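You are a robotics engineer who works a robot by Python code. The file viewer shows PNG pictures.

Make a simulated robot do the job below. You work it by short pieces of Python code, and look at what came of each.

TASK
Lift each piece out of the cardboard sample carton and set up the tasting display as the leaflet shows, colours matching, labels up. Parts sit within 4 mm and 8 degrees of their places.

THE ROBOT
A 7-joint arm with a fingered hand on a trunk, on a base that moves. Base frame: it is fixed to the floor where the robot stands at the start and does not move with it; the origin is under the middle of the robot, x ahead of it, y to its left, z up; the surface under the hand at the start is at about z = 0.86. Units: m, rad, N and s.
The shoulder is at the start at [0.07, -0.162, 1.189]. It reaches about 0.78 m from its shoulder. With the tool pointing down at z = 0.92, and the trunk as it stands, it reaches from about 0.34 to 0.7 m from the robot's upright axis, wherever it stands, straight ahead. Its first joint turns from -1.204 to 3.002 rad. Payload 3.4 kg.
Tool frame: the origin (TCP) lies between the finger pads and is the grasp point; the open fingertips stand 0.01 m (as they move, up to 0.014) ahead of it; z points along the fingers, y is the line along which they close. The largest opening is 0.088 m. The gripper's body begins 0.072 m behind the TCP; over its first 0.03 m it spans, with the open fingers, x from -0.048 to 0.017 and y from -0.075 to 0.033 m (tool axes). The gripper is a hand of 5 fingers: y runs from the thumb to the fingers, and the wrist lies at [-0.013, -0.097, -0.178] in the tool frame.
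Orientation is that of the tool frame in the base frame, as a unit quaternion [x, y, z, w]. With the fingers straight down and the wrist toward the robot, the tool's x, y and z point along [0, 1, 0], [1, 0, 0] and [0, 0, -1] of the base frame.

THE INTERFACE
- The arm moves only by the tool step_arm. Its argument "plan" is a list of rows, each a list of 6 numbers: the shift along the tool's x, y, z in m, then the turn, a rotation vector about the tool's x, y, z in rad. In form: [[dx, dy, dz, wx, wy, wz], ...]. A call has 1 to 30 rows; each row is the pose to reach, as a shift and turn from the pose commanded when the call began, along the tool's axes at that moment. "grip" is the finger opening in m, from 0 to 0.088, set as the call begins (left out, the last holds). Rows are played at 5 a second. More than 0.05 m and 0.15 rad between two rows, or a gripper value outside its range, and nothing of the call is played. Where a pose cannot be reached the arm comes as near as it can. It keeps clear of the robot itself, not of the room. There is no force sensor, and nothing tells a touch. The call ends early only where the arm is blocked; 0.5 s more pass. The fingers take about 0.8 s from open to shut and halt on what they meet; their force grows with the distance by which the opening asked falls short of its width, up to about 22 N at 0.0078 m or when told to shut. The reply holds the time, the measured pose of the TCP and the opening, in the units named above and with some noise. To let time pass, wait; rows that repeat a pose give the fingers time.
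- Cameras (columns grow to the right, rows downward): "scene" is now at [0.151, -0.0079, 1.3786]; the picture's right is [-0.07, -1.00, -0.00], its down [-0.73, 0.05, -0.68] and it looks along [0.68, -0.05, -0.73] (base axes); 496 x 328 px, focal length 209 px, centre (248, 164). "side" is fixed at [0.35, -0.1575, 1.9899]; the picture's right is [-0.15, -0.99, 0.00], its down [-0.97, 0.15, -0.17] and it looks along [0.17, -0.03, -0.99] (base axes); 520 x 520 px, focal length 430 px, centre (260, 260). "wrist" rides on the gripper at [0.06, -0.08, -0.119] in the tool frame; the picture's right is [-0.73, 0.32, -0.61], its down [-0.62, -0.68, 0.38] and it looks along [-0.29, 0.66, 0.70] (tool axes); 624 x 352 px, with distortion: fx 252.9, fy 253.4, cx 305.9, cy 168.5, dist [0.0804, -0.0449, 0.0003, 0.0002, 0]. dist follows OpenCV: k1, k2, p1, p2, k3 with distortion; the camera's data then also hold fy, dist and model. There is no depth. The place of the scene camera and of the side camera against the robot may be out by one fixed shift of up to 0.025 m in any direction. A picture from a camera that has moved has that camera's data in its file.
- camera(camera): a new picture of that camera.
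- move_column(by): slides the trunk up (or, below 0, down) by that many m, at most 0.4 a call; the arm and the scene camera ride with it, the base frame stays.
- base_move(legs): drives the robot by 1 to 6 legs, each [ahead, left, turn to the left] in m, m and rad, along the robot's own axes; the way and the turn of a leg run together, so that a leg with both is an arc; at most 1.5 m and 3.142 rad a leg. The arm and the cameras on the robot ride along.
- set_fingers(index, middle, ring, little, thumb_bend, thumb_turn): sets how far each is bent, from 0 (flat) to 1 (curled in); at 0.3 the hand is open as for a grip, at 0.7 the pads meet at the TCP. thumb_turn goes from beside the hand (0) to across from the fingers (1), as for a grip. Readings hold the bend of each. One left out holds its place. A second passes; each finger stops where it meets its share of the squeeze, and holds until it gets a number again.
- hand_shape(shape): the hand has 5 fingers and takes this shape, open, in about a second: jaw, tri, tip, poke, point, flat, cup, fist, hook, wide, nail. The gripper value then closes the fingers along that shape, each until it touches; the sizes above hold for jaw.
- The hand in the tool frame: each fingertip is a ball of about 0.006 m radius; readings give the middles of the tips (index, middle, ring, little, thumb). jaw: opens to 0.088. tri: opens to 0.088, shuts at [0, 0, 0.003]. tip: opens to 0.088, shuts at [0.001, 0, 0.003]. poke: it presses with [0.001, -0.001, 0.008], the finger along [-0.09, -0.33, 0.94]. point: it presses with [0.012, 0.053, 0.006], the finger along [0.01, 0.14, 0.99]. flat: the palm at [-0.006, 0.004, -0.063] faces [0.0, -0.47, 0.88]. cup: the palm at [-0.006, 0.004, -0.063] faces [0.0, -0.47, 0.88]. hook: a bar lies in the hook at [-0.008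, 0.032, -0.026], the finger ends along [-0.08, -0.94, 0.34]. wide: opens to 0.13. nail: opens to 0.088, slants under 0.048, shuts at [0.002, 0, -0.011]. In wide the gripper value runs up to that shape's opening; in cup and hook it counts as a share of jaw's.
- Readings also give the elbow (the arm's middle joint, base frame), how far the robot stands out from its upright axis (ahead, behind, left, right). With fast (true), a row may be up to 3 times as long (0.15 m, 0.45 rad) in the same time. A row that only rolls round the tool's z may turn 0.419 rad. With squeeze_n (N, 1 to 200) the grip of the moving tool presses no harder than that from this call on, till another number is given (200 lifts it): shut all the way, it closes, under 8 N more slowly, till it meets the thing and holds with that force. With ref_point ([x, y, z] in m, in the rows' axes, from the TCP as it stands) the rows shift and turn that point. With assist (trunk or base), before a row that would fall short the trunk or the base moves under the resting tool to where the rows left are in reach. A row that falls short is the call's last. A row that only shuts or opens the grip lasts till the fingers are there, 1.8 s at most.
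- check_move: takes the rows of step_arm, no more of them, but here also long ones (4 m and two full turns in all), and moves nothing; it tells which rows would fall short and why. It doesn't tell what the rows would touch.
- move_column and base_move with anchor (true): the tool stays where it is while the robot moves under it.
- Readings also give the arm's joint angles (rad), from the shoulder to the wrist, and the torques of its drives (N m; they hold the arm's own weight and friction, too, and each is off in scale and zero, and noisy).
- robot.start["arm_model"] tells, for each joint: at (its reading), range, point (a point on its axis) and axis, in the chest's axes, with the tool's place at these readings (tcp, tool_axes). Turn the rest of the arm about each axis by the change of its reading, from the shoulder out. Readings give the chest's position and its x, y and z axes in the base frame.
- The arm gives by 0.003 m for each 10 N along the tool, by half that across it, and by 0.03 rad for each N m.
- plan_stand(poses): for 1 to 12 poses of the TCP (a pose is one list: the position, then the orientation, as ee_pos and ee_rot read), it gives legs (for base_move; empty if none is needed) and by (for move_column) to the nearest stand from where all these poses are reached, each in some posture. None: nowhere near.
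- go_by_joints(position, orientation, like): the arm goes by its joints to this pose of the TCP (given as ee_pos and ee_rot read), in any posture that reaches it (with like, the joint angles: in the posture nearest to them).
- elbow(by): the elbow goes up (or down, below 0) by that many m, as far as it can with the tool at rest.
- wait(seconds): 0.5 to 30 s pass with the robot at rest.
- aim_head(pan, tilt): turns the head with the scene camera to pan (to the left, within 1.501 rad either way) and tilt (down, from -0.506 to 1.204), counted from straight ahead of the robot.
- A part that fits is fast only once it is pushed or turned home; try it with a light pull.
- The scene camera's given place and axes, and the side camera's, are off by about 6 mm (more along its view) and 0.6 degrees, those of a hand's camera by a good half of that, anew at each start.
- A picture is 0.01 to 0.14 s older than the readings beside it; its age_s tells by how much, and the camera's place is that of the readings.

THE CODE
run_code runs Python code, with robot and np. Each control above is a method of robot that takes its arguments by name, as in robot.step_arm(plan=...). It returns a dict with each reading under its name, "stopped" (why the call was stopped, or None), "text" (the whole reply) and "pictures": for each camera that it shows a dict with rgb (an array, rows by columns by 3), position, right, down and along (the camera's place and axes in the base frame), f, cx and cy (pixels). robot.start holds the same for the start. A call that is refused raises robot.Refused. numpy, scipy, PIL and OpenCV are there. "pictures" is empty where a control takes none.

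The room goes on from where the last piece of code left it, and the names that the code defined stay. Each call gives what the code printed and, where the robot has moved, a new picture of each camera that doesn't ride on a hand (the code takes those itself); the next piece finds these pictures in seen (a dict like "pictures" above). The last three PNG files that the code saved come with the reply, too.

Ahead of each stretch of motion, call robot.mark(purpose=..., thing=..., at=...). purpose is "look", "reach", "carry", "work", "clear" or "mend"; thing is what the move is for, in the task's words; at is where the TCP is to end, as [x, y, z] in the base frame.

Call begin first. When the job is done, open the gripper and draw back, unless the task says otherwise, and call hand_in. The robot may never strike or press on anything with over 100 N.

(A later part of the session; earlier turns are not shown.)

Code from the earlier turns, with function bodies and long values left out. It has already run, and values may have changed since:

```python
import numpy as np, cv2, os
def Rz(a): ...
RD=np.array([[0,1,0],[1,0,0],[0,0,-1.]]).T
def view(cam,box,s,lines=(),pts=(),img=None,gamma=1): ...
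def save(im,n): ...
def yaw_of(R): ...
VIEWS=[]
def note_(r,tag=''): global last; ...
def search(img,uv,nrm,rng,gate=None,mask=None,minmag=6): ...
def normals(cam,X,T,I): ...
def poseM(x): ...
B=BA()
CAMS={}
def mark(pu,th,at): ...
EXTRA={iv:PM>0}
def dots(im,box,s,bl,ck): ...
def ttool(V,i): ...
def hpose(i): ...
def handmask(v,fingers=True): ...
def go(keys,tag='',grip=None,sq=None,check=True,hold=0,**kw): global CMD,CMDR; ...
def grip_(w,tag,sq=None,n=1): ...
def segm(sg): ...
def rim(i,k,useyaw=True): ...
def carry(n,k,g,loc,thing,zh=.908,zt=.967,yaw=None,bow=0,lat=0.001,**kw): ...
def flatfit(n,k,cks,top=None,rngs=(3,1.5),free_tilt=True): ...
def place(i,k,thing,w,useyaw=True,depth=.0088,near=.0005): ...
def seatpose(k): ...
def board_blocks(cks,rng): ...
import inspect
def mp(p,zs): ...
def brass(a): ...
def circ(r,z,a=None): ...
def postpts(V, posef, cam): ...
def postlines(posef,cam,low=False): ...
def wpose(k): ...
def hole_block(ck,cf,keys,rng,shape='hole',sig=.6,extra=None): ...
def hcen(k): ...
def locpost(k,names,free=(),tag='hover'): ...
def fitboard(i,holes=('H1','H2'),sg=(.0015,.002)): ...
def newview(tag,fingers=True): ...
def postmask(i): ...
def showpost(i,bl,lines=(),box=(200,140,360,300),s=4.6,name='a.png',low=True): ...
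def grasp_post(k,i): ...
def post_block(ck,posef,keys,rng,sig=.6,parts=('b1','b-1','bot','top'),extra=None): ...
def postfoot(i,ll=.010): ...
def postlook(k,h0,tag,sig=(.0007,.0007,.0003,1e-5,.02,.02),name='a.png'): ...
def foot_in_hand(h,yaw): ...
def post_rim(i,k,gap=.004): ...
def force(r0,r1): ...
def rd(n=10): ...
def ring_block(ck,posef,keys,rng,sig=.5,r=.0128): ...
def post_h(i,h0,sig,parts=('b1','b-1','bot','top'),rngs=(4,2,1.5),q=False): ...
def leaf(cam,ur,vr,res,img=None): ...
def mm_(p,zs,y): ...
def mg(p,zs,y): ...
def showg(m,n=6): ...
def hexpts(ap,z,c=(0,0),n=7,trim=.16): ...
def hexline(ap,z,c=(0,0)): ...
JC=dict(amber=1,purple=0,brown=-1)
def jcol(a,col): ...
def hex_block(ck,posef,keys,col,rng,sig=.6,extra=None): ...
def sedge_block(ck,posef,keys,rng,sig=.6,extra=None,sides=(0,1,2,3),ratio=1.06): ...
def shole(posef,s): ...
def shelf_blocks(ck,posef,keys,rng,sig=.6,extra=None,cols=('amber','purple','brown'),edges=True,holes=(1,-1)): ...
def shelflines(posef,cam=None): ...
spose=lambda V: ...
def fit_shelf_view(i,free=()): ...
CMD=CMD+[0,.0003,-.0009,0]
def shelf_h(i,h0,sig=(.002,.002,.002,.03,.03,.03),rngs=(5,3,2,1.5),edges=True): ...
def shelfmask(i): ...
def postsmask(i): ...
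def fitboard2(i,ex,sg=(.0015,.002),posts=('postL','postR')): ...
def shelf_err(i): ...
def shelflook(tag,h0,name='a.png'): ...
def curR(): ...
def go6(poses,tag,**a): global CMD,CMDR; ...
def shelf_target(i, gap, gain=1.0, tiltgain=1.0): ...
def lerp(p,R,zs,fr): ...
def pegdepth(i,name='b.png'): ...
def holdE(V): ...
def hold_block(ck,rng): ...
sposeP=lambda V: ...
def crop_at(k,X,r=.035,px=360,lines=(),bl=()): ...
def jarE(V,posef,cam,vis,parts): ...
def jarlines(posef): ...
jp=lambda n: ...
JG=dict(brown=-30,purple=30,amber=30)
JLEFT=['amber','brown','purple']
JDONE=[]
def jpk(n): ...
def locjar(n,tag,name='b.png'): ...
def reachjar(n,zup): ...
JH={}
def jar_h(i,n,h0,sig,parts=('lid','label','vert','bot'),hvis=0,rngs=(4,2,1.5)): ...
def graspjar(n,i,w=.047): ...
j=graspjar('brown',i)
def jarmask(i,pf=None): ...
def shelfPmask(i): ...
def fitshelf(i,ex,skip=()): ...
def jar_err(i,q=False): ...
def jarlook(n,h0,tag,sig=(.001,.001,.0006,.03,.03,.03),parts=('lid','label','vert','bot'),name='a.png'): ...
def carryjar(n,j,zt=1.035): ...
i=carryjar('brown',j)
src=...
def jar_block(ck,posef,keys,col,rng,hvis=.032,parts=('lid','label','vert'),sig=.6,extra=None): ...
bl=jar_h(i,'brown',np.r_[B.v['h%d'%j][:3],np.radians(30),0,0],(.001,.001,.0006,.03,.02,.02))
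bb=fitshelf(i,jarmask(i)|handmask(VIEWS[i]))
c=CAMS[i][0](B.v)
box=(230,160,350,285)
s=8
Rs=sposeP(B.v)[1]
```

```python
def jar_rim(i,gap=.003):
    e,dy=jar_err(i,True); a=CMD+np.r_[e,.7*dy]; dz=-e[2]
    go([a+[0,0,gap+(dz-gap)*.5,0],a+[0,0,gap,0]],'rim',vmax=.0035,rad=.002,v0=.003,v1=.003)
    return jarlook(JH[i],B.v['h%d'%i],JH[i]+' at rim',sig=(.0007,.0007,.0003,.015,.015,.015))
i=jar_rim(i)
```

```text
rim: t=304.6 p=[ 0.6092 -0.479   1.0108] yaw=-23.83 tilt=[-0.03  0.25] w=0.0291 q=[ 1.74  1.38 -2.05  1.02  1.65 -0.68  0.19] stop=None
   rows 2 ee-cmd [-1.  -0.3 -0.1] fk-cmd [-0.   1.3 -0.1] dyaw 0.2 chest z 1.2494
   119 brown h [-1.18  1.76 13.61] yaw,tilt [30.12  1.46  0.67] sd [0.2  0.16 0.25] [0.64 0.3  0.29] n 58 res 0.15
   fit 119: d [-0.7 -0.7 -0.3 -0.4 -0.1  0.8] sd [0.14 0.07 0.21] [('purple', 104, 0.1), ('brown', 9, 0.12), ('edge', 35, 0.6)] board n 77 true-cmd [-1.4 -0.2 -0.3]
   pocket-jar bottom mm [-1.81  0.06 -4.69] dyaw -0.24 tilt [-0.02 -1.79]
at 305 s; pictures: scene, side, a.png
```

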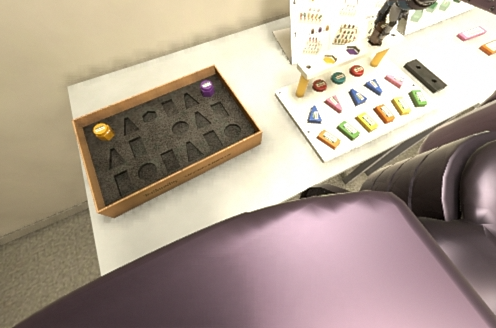

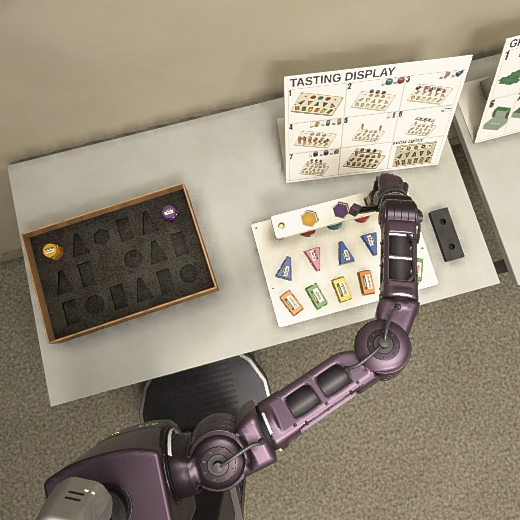

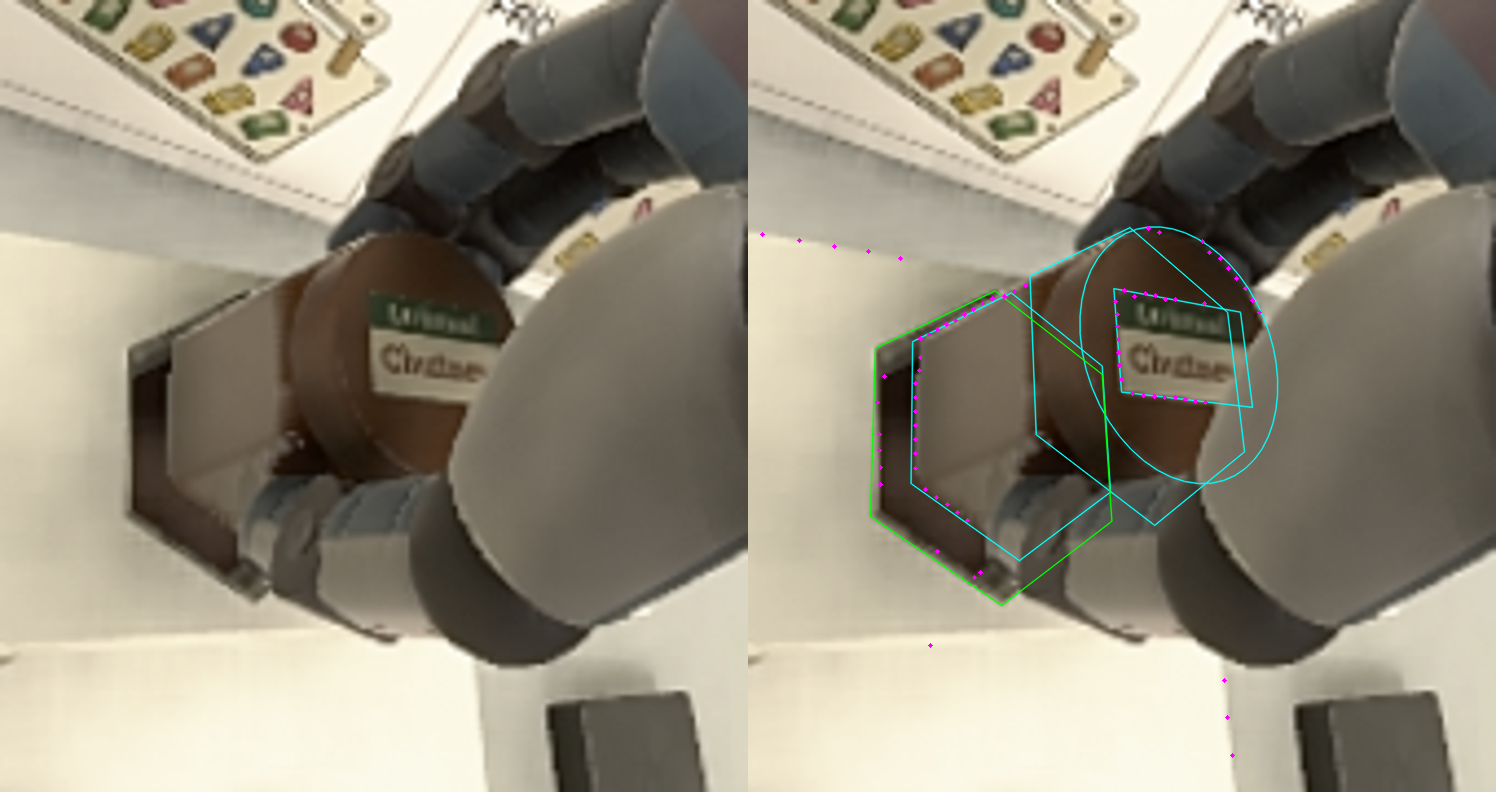

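```python
def jar_fine(i,gap=.0015,gain=.7):
    e,dy=jar_err(i,True); a=CMD+np.r_[gain*e[:2],e[2]+gap,.5*dy]
    go([a],'line up',vmax=.002,v0=.002,v1=.002)
    return jarlook(JH[i],B.v['h%d'%i],JH[i]+' at rim 2',sig=(.0007,.0007,.0003,.015,.015,.015))
i=jar_fine(i)
```

```text
line up: t=305.3 p=[ 0.6084 -0.4785  1.0085] yaw=-24.34 tilt=[-0.03  0.25] w=0.0291 q=[ 1.74  1.38 -2.06  1.03  1.64 -0.67  0.22] stop=None
   rows 2 ee-cmd [-0.5  0.1  0.7] fk-cmd [0.1 1.3 0.8] dyaw -0.22 chest z 1.2494
   120 brown h [-1.14  1.74 13.52] yaw,tilt [29.72  1.48  0.81] sd [0.2  0.16 0.25] [0.64 0.3  0.29] n 59 res 0.19
   fit 120: d [-0.7 -0.6 -0.5 -0.5 -0.1  1.1] sd [0.13 0.07 0.2 ] [('purple', 105, 0.12), ('brown', 14, 0.13), ('edge', 32, 0.54)] board n 81 true-cmd [-1.2  0.3  0.1]
   pocket-jar bottom mm [-0.71 -0.6  -1.83] dyaw 0.68 tilt [ 0.15 -1.91]
at 305 s; pictures: scene, side, a.png
```

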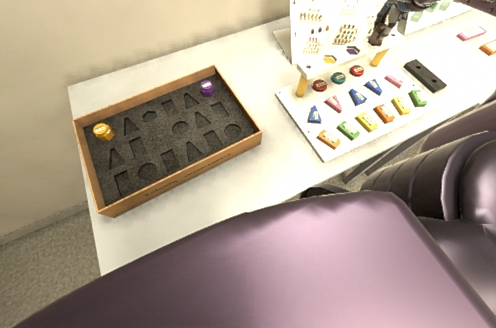

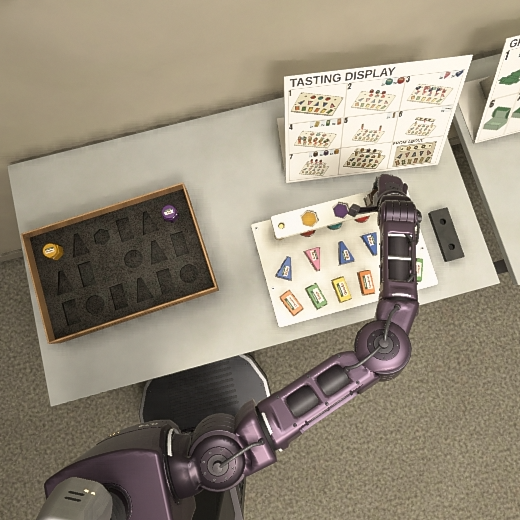

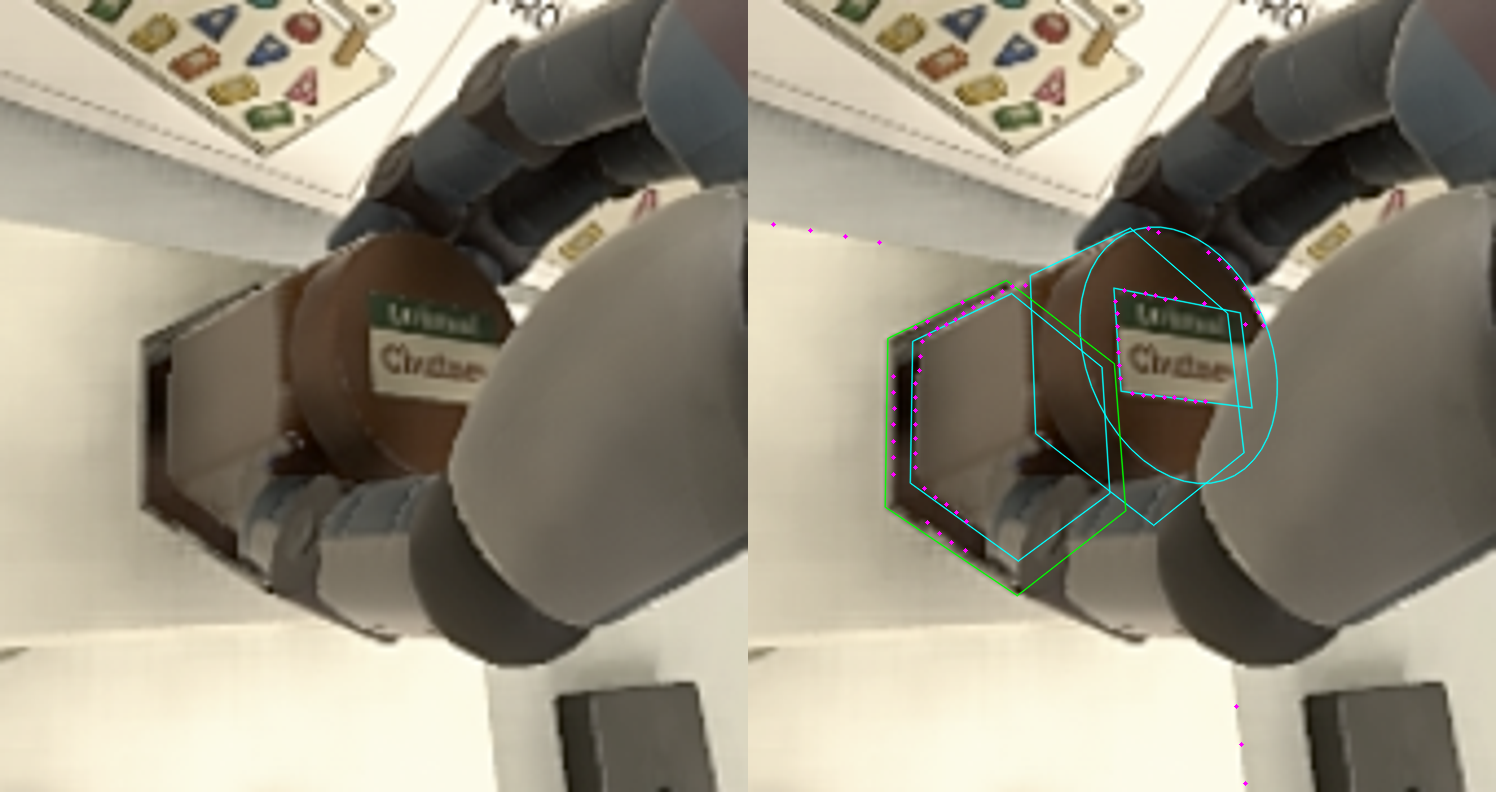

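```python
def jar_in(i,gain=.6,depth=.0095):
    n=JH[i]; e,dy=jar_err(i,True); a=CMD+np.r_[gain*e[:2],e[2],.3*dy]; r0=last
    go([a-[0,0,.001,0],a-[0,0,depth,0]],'in',vmax=.0035,rad=.001,v0=.003,v1=.003); F=force(r0,last)
    j=jarlook(n,B.v['h%d'%i],n+' in',sig=(.0007,.0007,.0005,.02,.02,.02),parts=('lid','label','vert'),name='c.png'); e,dy=jar_err(j,True)
    assert e[2]>.007 and abs(F[2])<9,'not in'
    mark('clear',n+' jar',CMD[:3]+[0,0,.04]); grip_(.049,'open')
    h=B.v['h%d'%j].copy(); h[2]-=.010-e[2]; h[4:]=0
    k=jarlook(n,h,n+' seated',sig=(.001,.001,.0015,.03,.01,.01),parts=('lid','label','vert')); p,R=hpose(k)(B.v)
    B.add('j'+n,np.r_[p,np.arctan2(R[1,0],R[0,0]),0,0],[.0005,.0005,.0005,.01,.003,.003]); JDONE.append(n); return k
k=jar_in(i)
```

```text
in: t=306.4 p=[ 0.6085 -0.4784  0.9963] yaw=-24.34 tilt=[-0.03  0.25] w=0.0291 q=[ 1.69  1.37 -2.06  1.01  1.66 -0.64  0.21] stop=None
   rows 4 ee-cmd [-0.   0.6 -0.1] fk-cmd [ 0.1  0.9 -0.1] dyaw -0.44 chest z 1.2494
   force on the world N [ 0.9 -0.8  0. ] moment [0.1  0.15 0.  ] dtorque [ 0.33 -0.22 -0.26 -0.29 -0.01  0.01  0.01]
   121 brown h [-1.15  1.71 13.48] yaw,tilt [29.65  1.59  1.27] sd [0.31 0.24 0.4 ] [0.84 0.83 0.68] n 33 res 0.15
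   fit 121: d [-0.7 -0.3 -0.2 -0.5 -0.2  1.2] sd [0.13 0.05 0.22] [('purple', 105, 0.12), ('brown', 5, 0.06), ('edge', 33, 0.6)] board n 76 true-cmd [-0.8  0.2 -0.2]
   pocket-jar bottom mm [-0.35 -0.3   9.9 ] dyaw 0.74 tilt [ 0.56 -2.17]
open: t=307.7 p=[ 0.6089 -0.4782  0.9964] yaw=-24.34 tilt=[-0.03  0.25] w=0.0489 q=[ 1.69  1.37 -2.06  1.02  1.66 -0.63  0.21] stop=None
   tips [[7.7, 30.9, 3.5], [-7.2, 31.3, 3.6], [0.0, -32.3, 1.4]] [0.47, 0.47, 0.96, 0.97, 0.48, 1.0]
   122 brown h [-0.38  1.55 12.06] yaw,tilt [29.54  0.    0.36] sd [0.5  0.36 0.65] [0.99 0.5  0.49] n 37 res 0.19
   fit 122: d [-1.  -0.5 -0.3 -0.4 -0.3  0.6] sd [0.12 0.05 0.21] [('purple', 104, 0.1), ('brown', 6, 0.1), ('edge', 33, 0.61)] board n 76 true-cmd [-0.8  0.8 -0.3]
   pocket-jar bottom mm [-1.14  0.88 11.44] dyaw 0.82 tilt [ 0.36 -0.35]
at 308 s; pictures: scene, side, c.png, a.png
```

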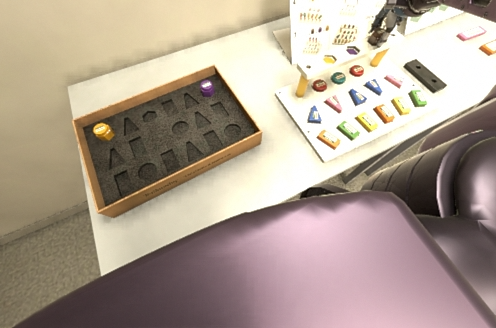

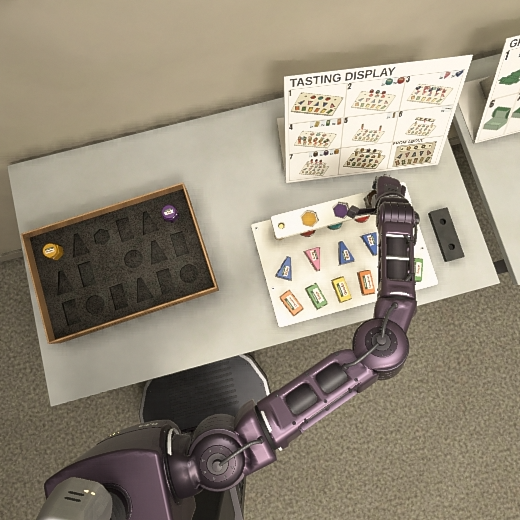

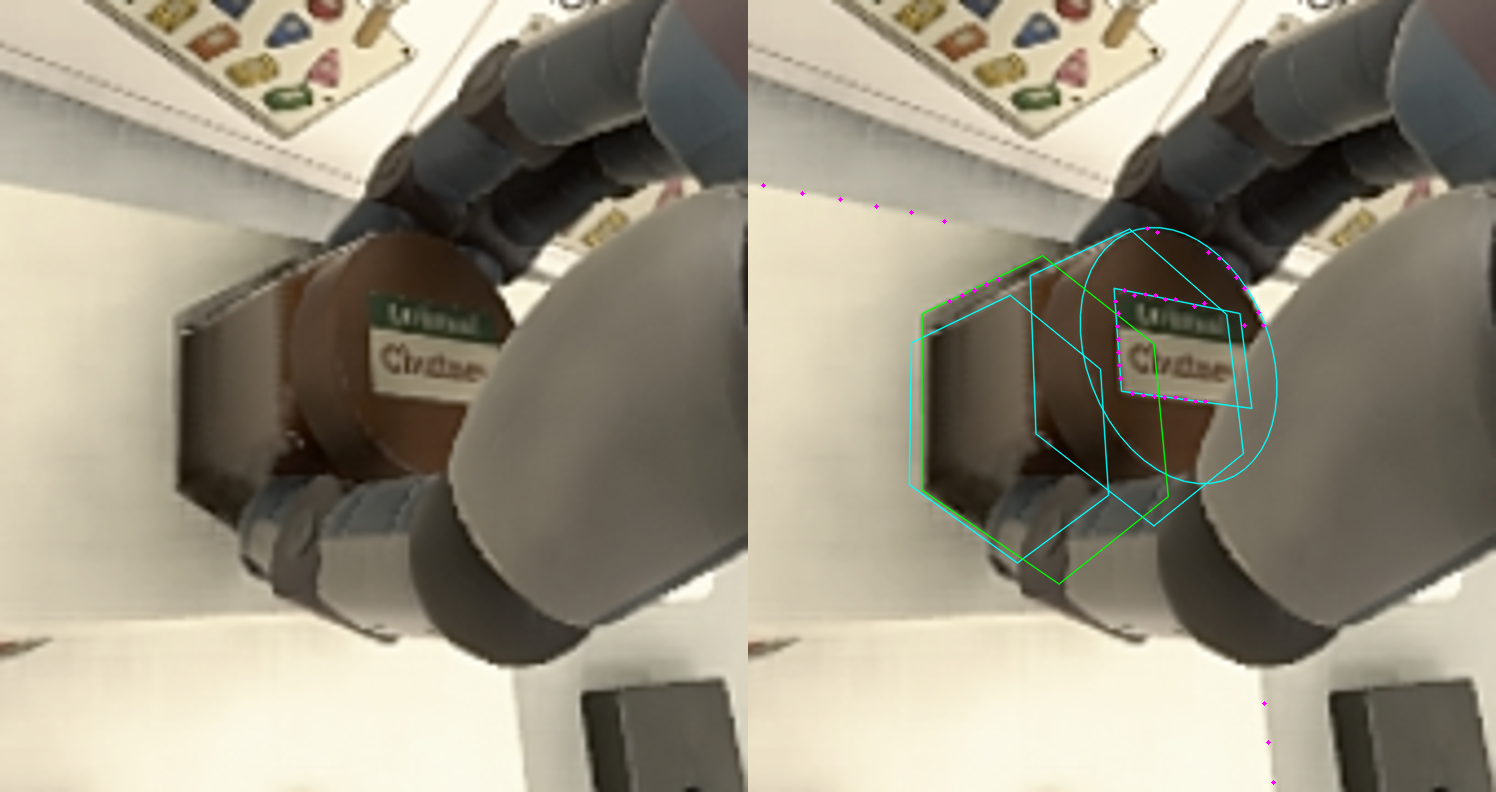

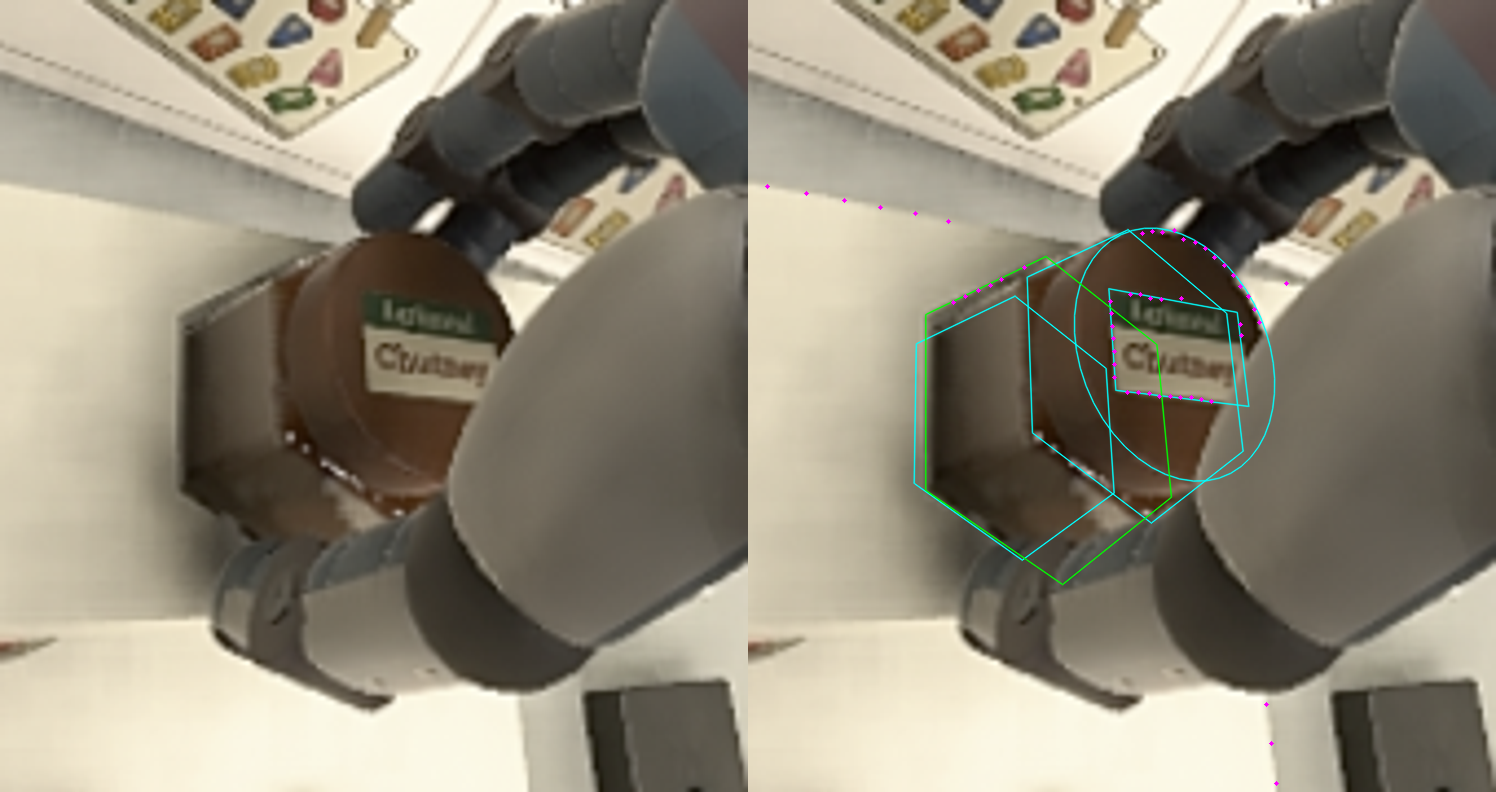

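```python
B.v['jbrown'][:3]=jpk('brown')+[.0005,-.0002,.030]
i=reachjar('purple',1.042)
```

```text
hover: t=312.2 p=[0.6794 0.0247 0.9441] yaw=40.05 tilt=[-0.05 -0.1 ] w=0.0489 q=[ 1.57  0.67 -2.04  1.46  1.39 -0.48  0.35] stop=None
   rows 16 ee-cmd [1.9 0.3 1.1] fk-cmd [2.9 0.7 2.6] dyaw 0.09 chest z 1.252
123 purple [677.8  25.8 920.9] [9.06 0.03 0.12] sd yaw 0.64 true-cmd [2.3 1.  2.4] [('purple', 79, 0.25)]
at 312 s; pictures: scene, side, b.png
```

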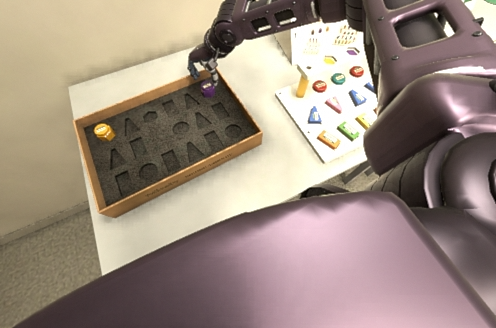

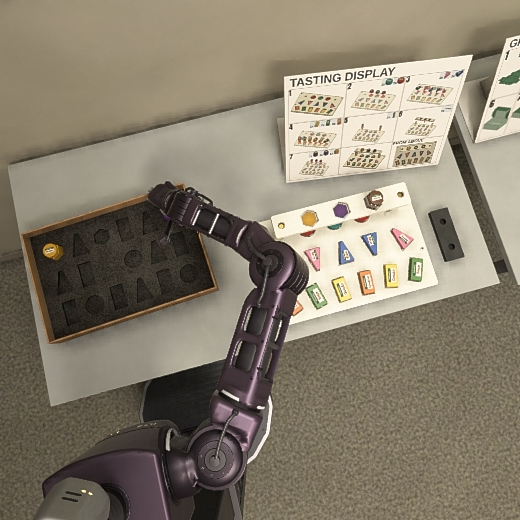

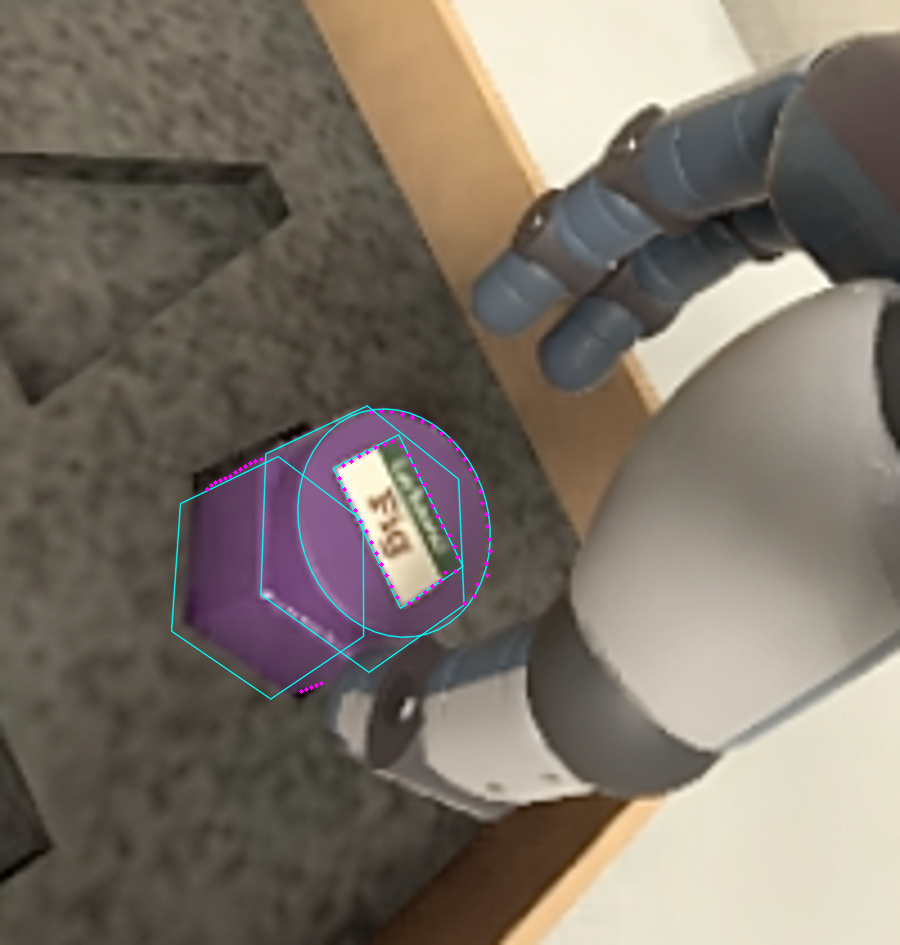

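```python
print(last['elbow'])
j=graspjar('purple',i,w=None)
```

```text
[0.4396, -0.2059, 1.2414]
down: t=313.7 p=[0.6775 0.027  0.9071] yaw=39.07 tilt=[-0.15 -0.05] w=0.0489 q=[ 1.51  0.63 -2.07  1.4   1.32 -0.41  0.42] stop=None
   rows 5 ee-cmd [1.5 1.9 0.1] fk-cmd [0.3 0.8 1.3] dyaw -0.34 chest z 1.2507
   force on the world N [ 0.  -1.   0.2] moment [0.19 0.17 0.1 ] dtorque [-0.07  0.41 -0.11 -0.17  0.14 -0.04  0.02]
shut: t=315.2 p=[0.677  0.0269 0.9069] yaw=39.07 tilt=[-0.15 -0.05] w=0.0298 q=[ 1.51  0.64 -2.07  1.41  1.32 -0.41  0.42] stop=None
   tips [[8.7, 21.1, 3.2], [-7.0, 20.9, 4.4], [0.3, -23.1, 2.2]] [0.56, 0.56, 0.98, 0.99, 0.56, 1.0]
   124 purple h [-0.43 -0.99 13.17] yaw,tilt [-29.95  -0.04   0.04] sd [0.57 0.43 0.66] [1.6  0.51 0.55] n 18 res 0.12
at 315 s; pictures: scene, side, a.png
```

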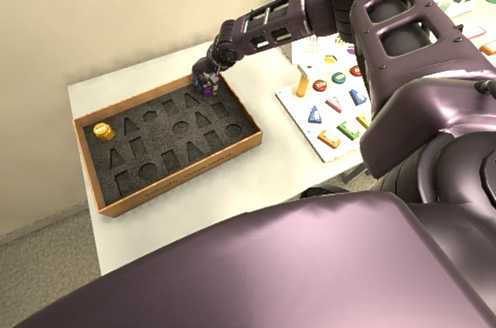

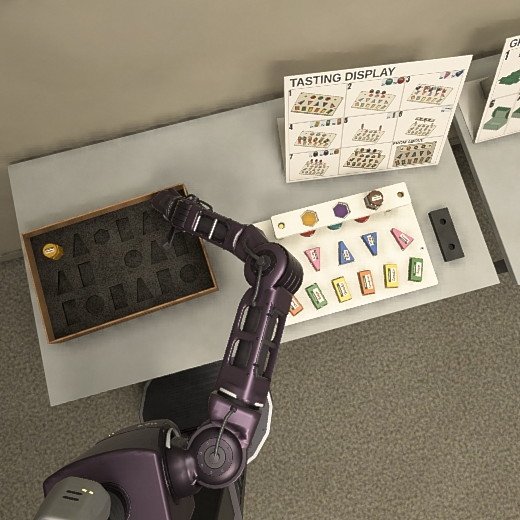

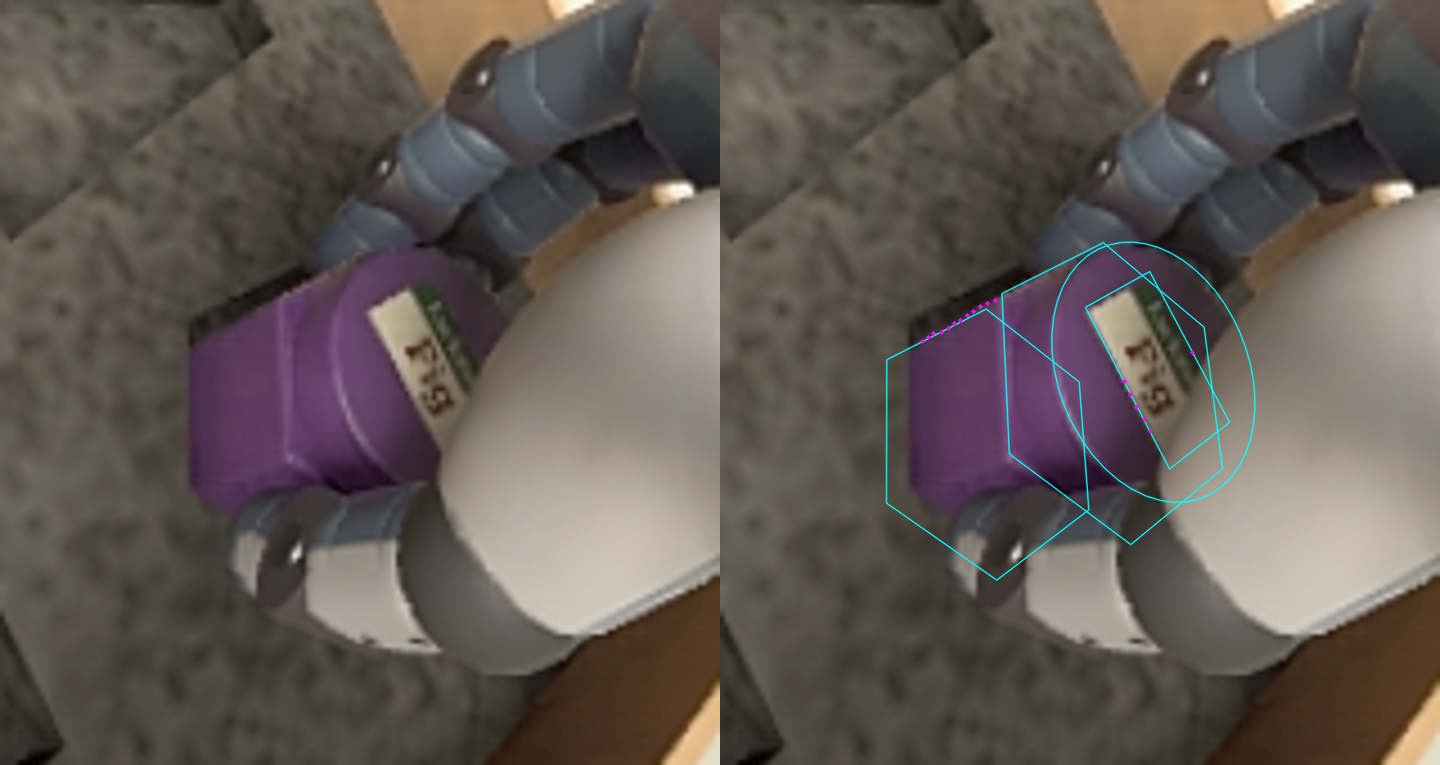

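```python
i=carryjar('purple',j)
e,dy=jar_err(i,True); assert np.linalg.norm(e[:2])<.007 and abs(dy)<4 and e[2]<-.005
i=jar_rim(i,.0025)
```

```text
carry: t=318.6 p=[ 0.5953 -0.3948  1.0176] yaw=36.25 tilt=[ 0.1  -0.05] w=0.0293 q=[ 1.53  1.34 -1.77  0.9   2.31 -1.07 -1.2 ] stop=None
   rows 15 ee-cmd [-2.6  1.   0.2] fk-cmd [-3.1 -0.1  1.8] dyaw 0.1 chest z 1.2527
   125 purple h [-1.04 -1.94 13.07] yaw,tilt [-30.73   1.75   0.84] sd [0.35 0.23 0.44] [0.84 0.4  0.43] n 56 res 0.27
   fit 125: d [ 0.1  1.2 -0.6 -0.5  0.3  0.2] sd [0.15 0.14 0.19] [('amber', 79, 0.11), ('edge', 68, 0.08), ('brown', 36, 0.33)] board n 362 true-cmd [-2.7  1.7  0.4]
   pocket-jar bottom mm [  3.77  -0.68 -11.32] dyaw 0.6 tilt [ 1.72 -0.76]
rim: t=319.7 p=[ 0.6015 -0.396   1.0073] yaw=36.25 tilt=[ 0.05 -0.15] w=0.0281 q=[ 1.49  1.29 -1.76  0.82  2.35 -1.08 -1.24] stop=None
   rows 3 ee-cmd [-0.1  0.5 -1.3] fk-cmd [ 0.1 -1.4  0.9] dyaw -0.23 chest z 1.2527
   126 purple h [-1.49 -1.63 12.93] yaw,tilt [-30.86   2.24   0.46] sd [0.22 0.16 0.26] [0.62 0.32 0.34] n 58 res 0.18
   fit 126: d [ 0.3 -0.1 -0.3 -0.2 -0.1 -0. ] sd [0.14 0.1  0.18] [('amber', 77, 0.13), ('purple', 17, 0.07), ('edge', 68, 0.12), ('brown', 34, 0.33)] board n 338 true-cmd [ 0.4 -0.5 -0.3]
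   pocket-jar bottom mm [-2.47  1.82 -1.69] dyaw 0.74 tilt [ 1.71 -1.35]
at 320 s; pictures: scene, side, a.png
```

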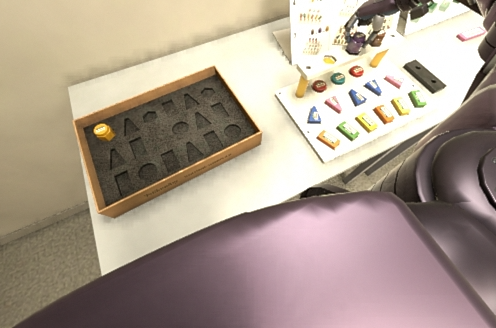

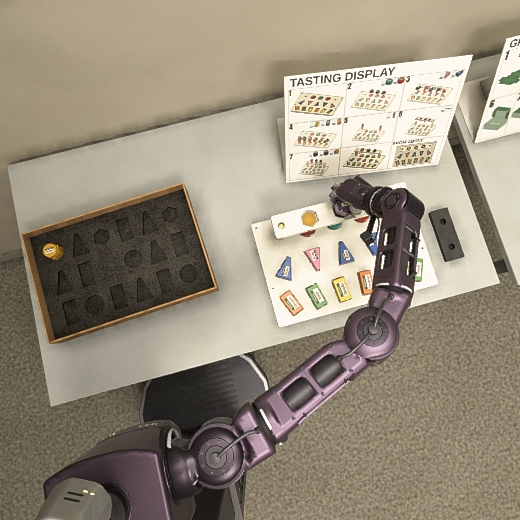

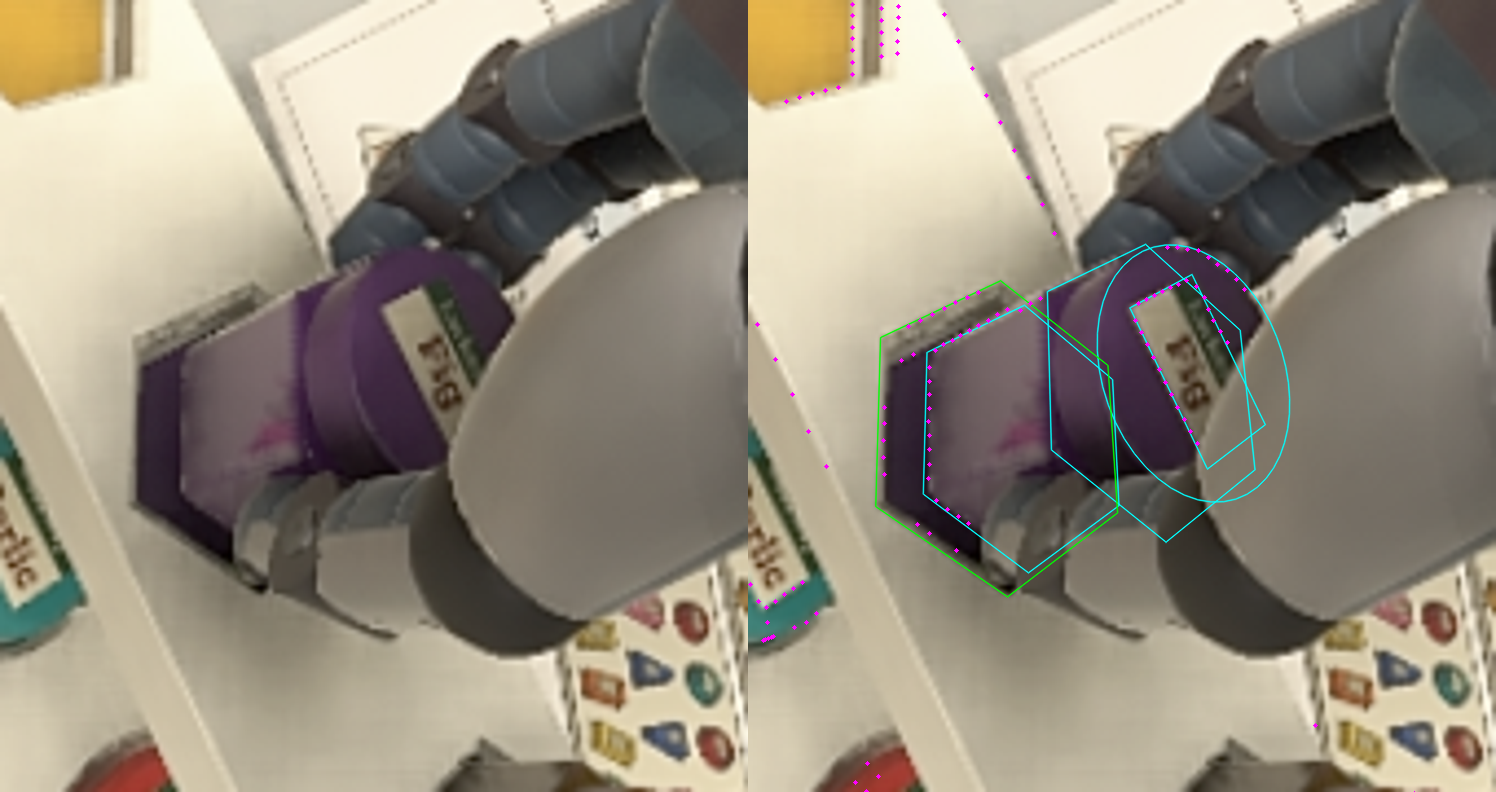

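```python
i=jar_fine(i,gap=.0011,gain=.72)
```

```text
line up: t=320.4 p=[ 0.6003 -0.3951  1.0072] yaw=36.66 tilt=[-0.05 -0.1 ] w=0.0281 q=[ 1.49  1.3  -1.76  0.84  2.35 -1.07 -1.24] stop=None
   rows 2 ee-cmd [ 0.4  0.1 -0.8] fk-cmd [-0.5 -1.2  0.6] dyaw -0.23 chest z 1.2527
   127 purple h [-1.5  -1.65 12.86] yaw,tilt [-31.13   2.32   0.31] sd [0.23 0.16 0.26] [0.63 0.33 0.34] n 59 res 0.19
   fit 127: d [ 0.1  1.1 -0.6 -0.5  0.1  0.6] sd [0.14 0.1  0.18] [('amber', 80, 0.12), ('purple', 10, 0.06), ('edge', 66, 0.12), ('brown', 32, 0.33)] board n 343 true-cmd [ 0.   0.6 -0.8]
   pocket-jar bottom mm [-0.44 -0.74 -0.51] dyaw 0.5 tilt [ 1.66 -1.51]
at 320 s; pictures: scene, side, a.png
```

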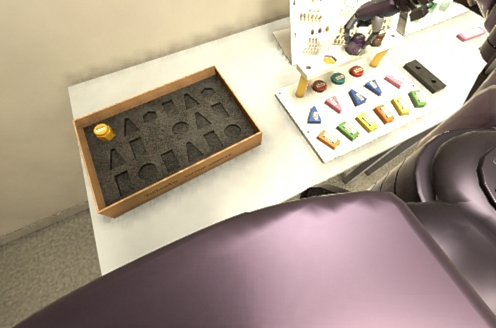

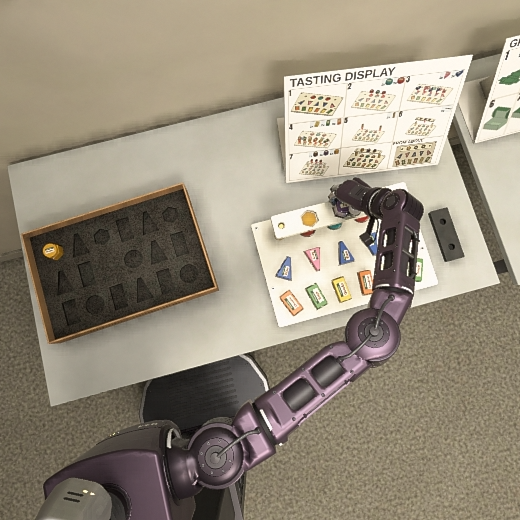

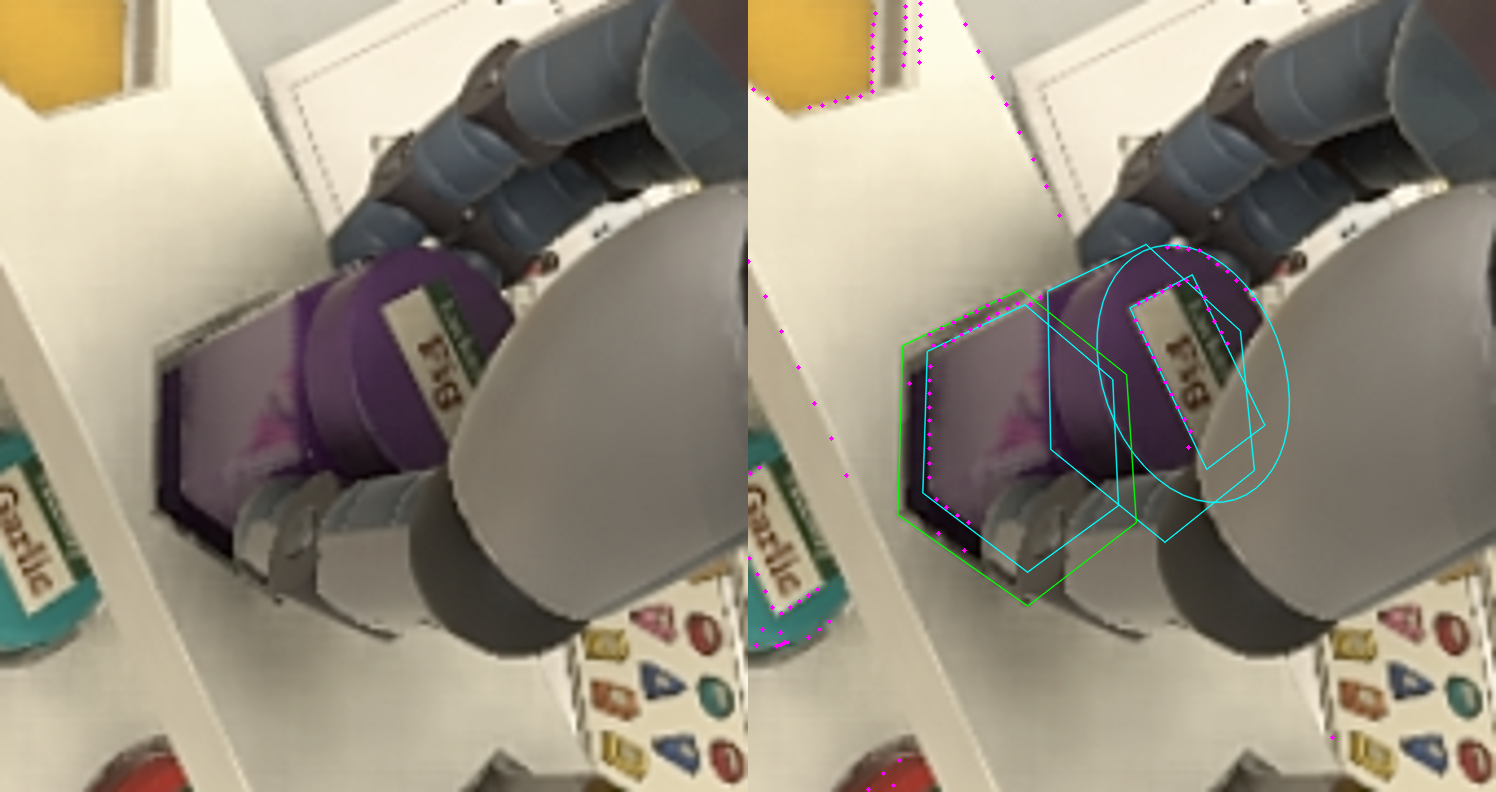

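```python
k=jar_in(i,gain=.4,depth=.010)
```

```text
in: t=321.7 p=[ 0.6    -0.3958  0.9981] yaw=36.66 tilt=[0. 0.] w=0.028 q=[ 1.45  1.29 -1.75  0.82  2.38 -1.06 -1.27] stop=None
   rows 4 ee-cmd [ 0.3 -0.3  0.6] fk-cmd [ 0.1 -1.   1.6] dyaw -0.34 chest z 1.2527
   force on the world N [ 0.1 -0.   0.2] moment [-0.1   0.04 -0.08] dtorque [ 0.22  0.14 -0.09 -0.03 -0.07  0.09  0.03]
   128 purple h [-1.48 -2.09 12.93] yaw,tilt [-30.77   2.1    1.07] sd [0.34 0.23 0.41] [0.85 0.92 0.65] n 33 res 0.11
   fit 128: d [ 0.2  0.8 -0.7 -0.4  0.1  0.4] sd [0.14 0.1  0.16] [('amber', 76, 0.14), ('purple', 7, 0.09), ('edge', 62, 0.11), ('brown', 33, 0.3)] board n 350 true-cmd [0.4 0.3 0.2]
   pocket-jar bottom mm [-0.53  0.63  8.93] dyaw 0.18 tilt [ 2.15 -0.94]
open: t=323.0 p=[ 0.5999 -0.3957  0.9982] yaw=36.66 tilt=[-0.05 -0.1 ] w=0.0498 q=[ 1.45  1.29 -1.75  0.83  2.38 -1.06 -1.27] stop=None
   tips [[7.6, 31.3, 2.3], [-7.0, 30.0, 3.3], [0.1, -31.4, 3.6]] [0.47, 0.48, 0.96, 0.98, 0.47, 1.0]
   129 purple h [-1.37 -1.71 10.71] yaw,tilt [-29.93  -0.02   0.31] sd [0.64 0.39 0.8 ] [0.91 0.54 0.49] n 35 res 0.17
   fit 129: d [ 0.1  0.5 -0.7 -0.1 -0.1 -0.6] sd [0.13 0.1  0.16] [('amber', 75, 0.11), ('purple', 7, 0.04), ('edge', 63, 0.12), ('brown', 32, 0.28)] board n 351 true-cmd [0.2 0.4 0.3]
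   pocket-jar bottom mm [-1.51  1.02 11.06] dyaw -0.62 tilt [0.28 0.32]
at 323 s; pictures: scene, side, c.png, a.png
```

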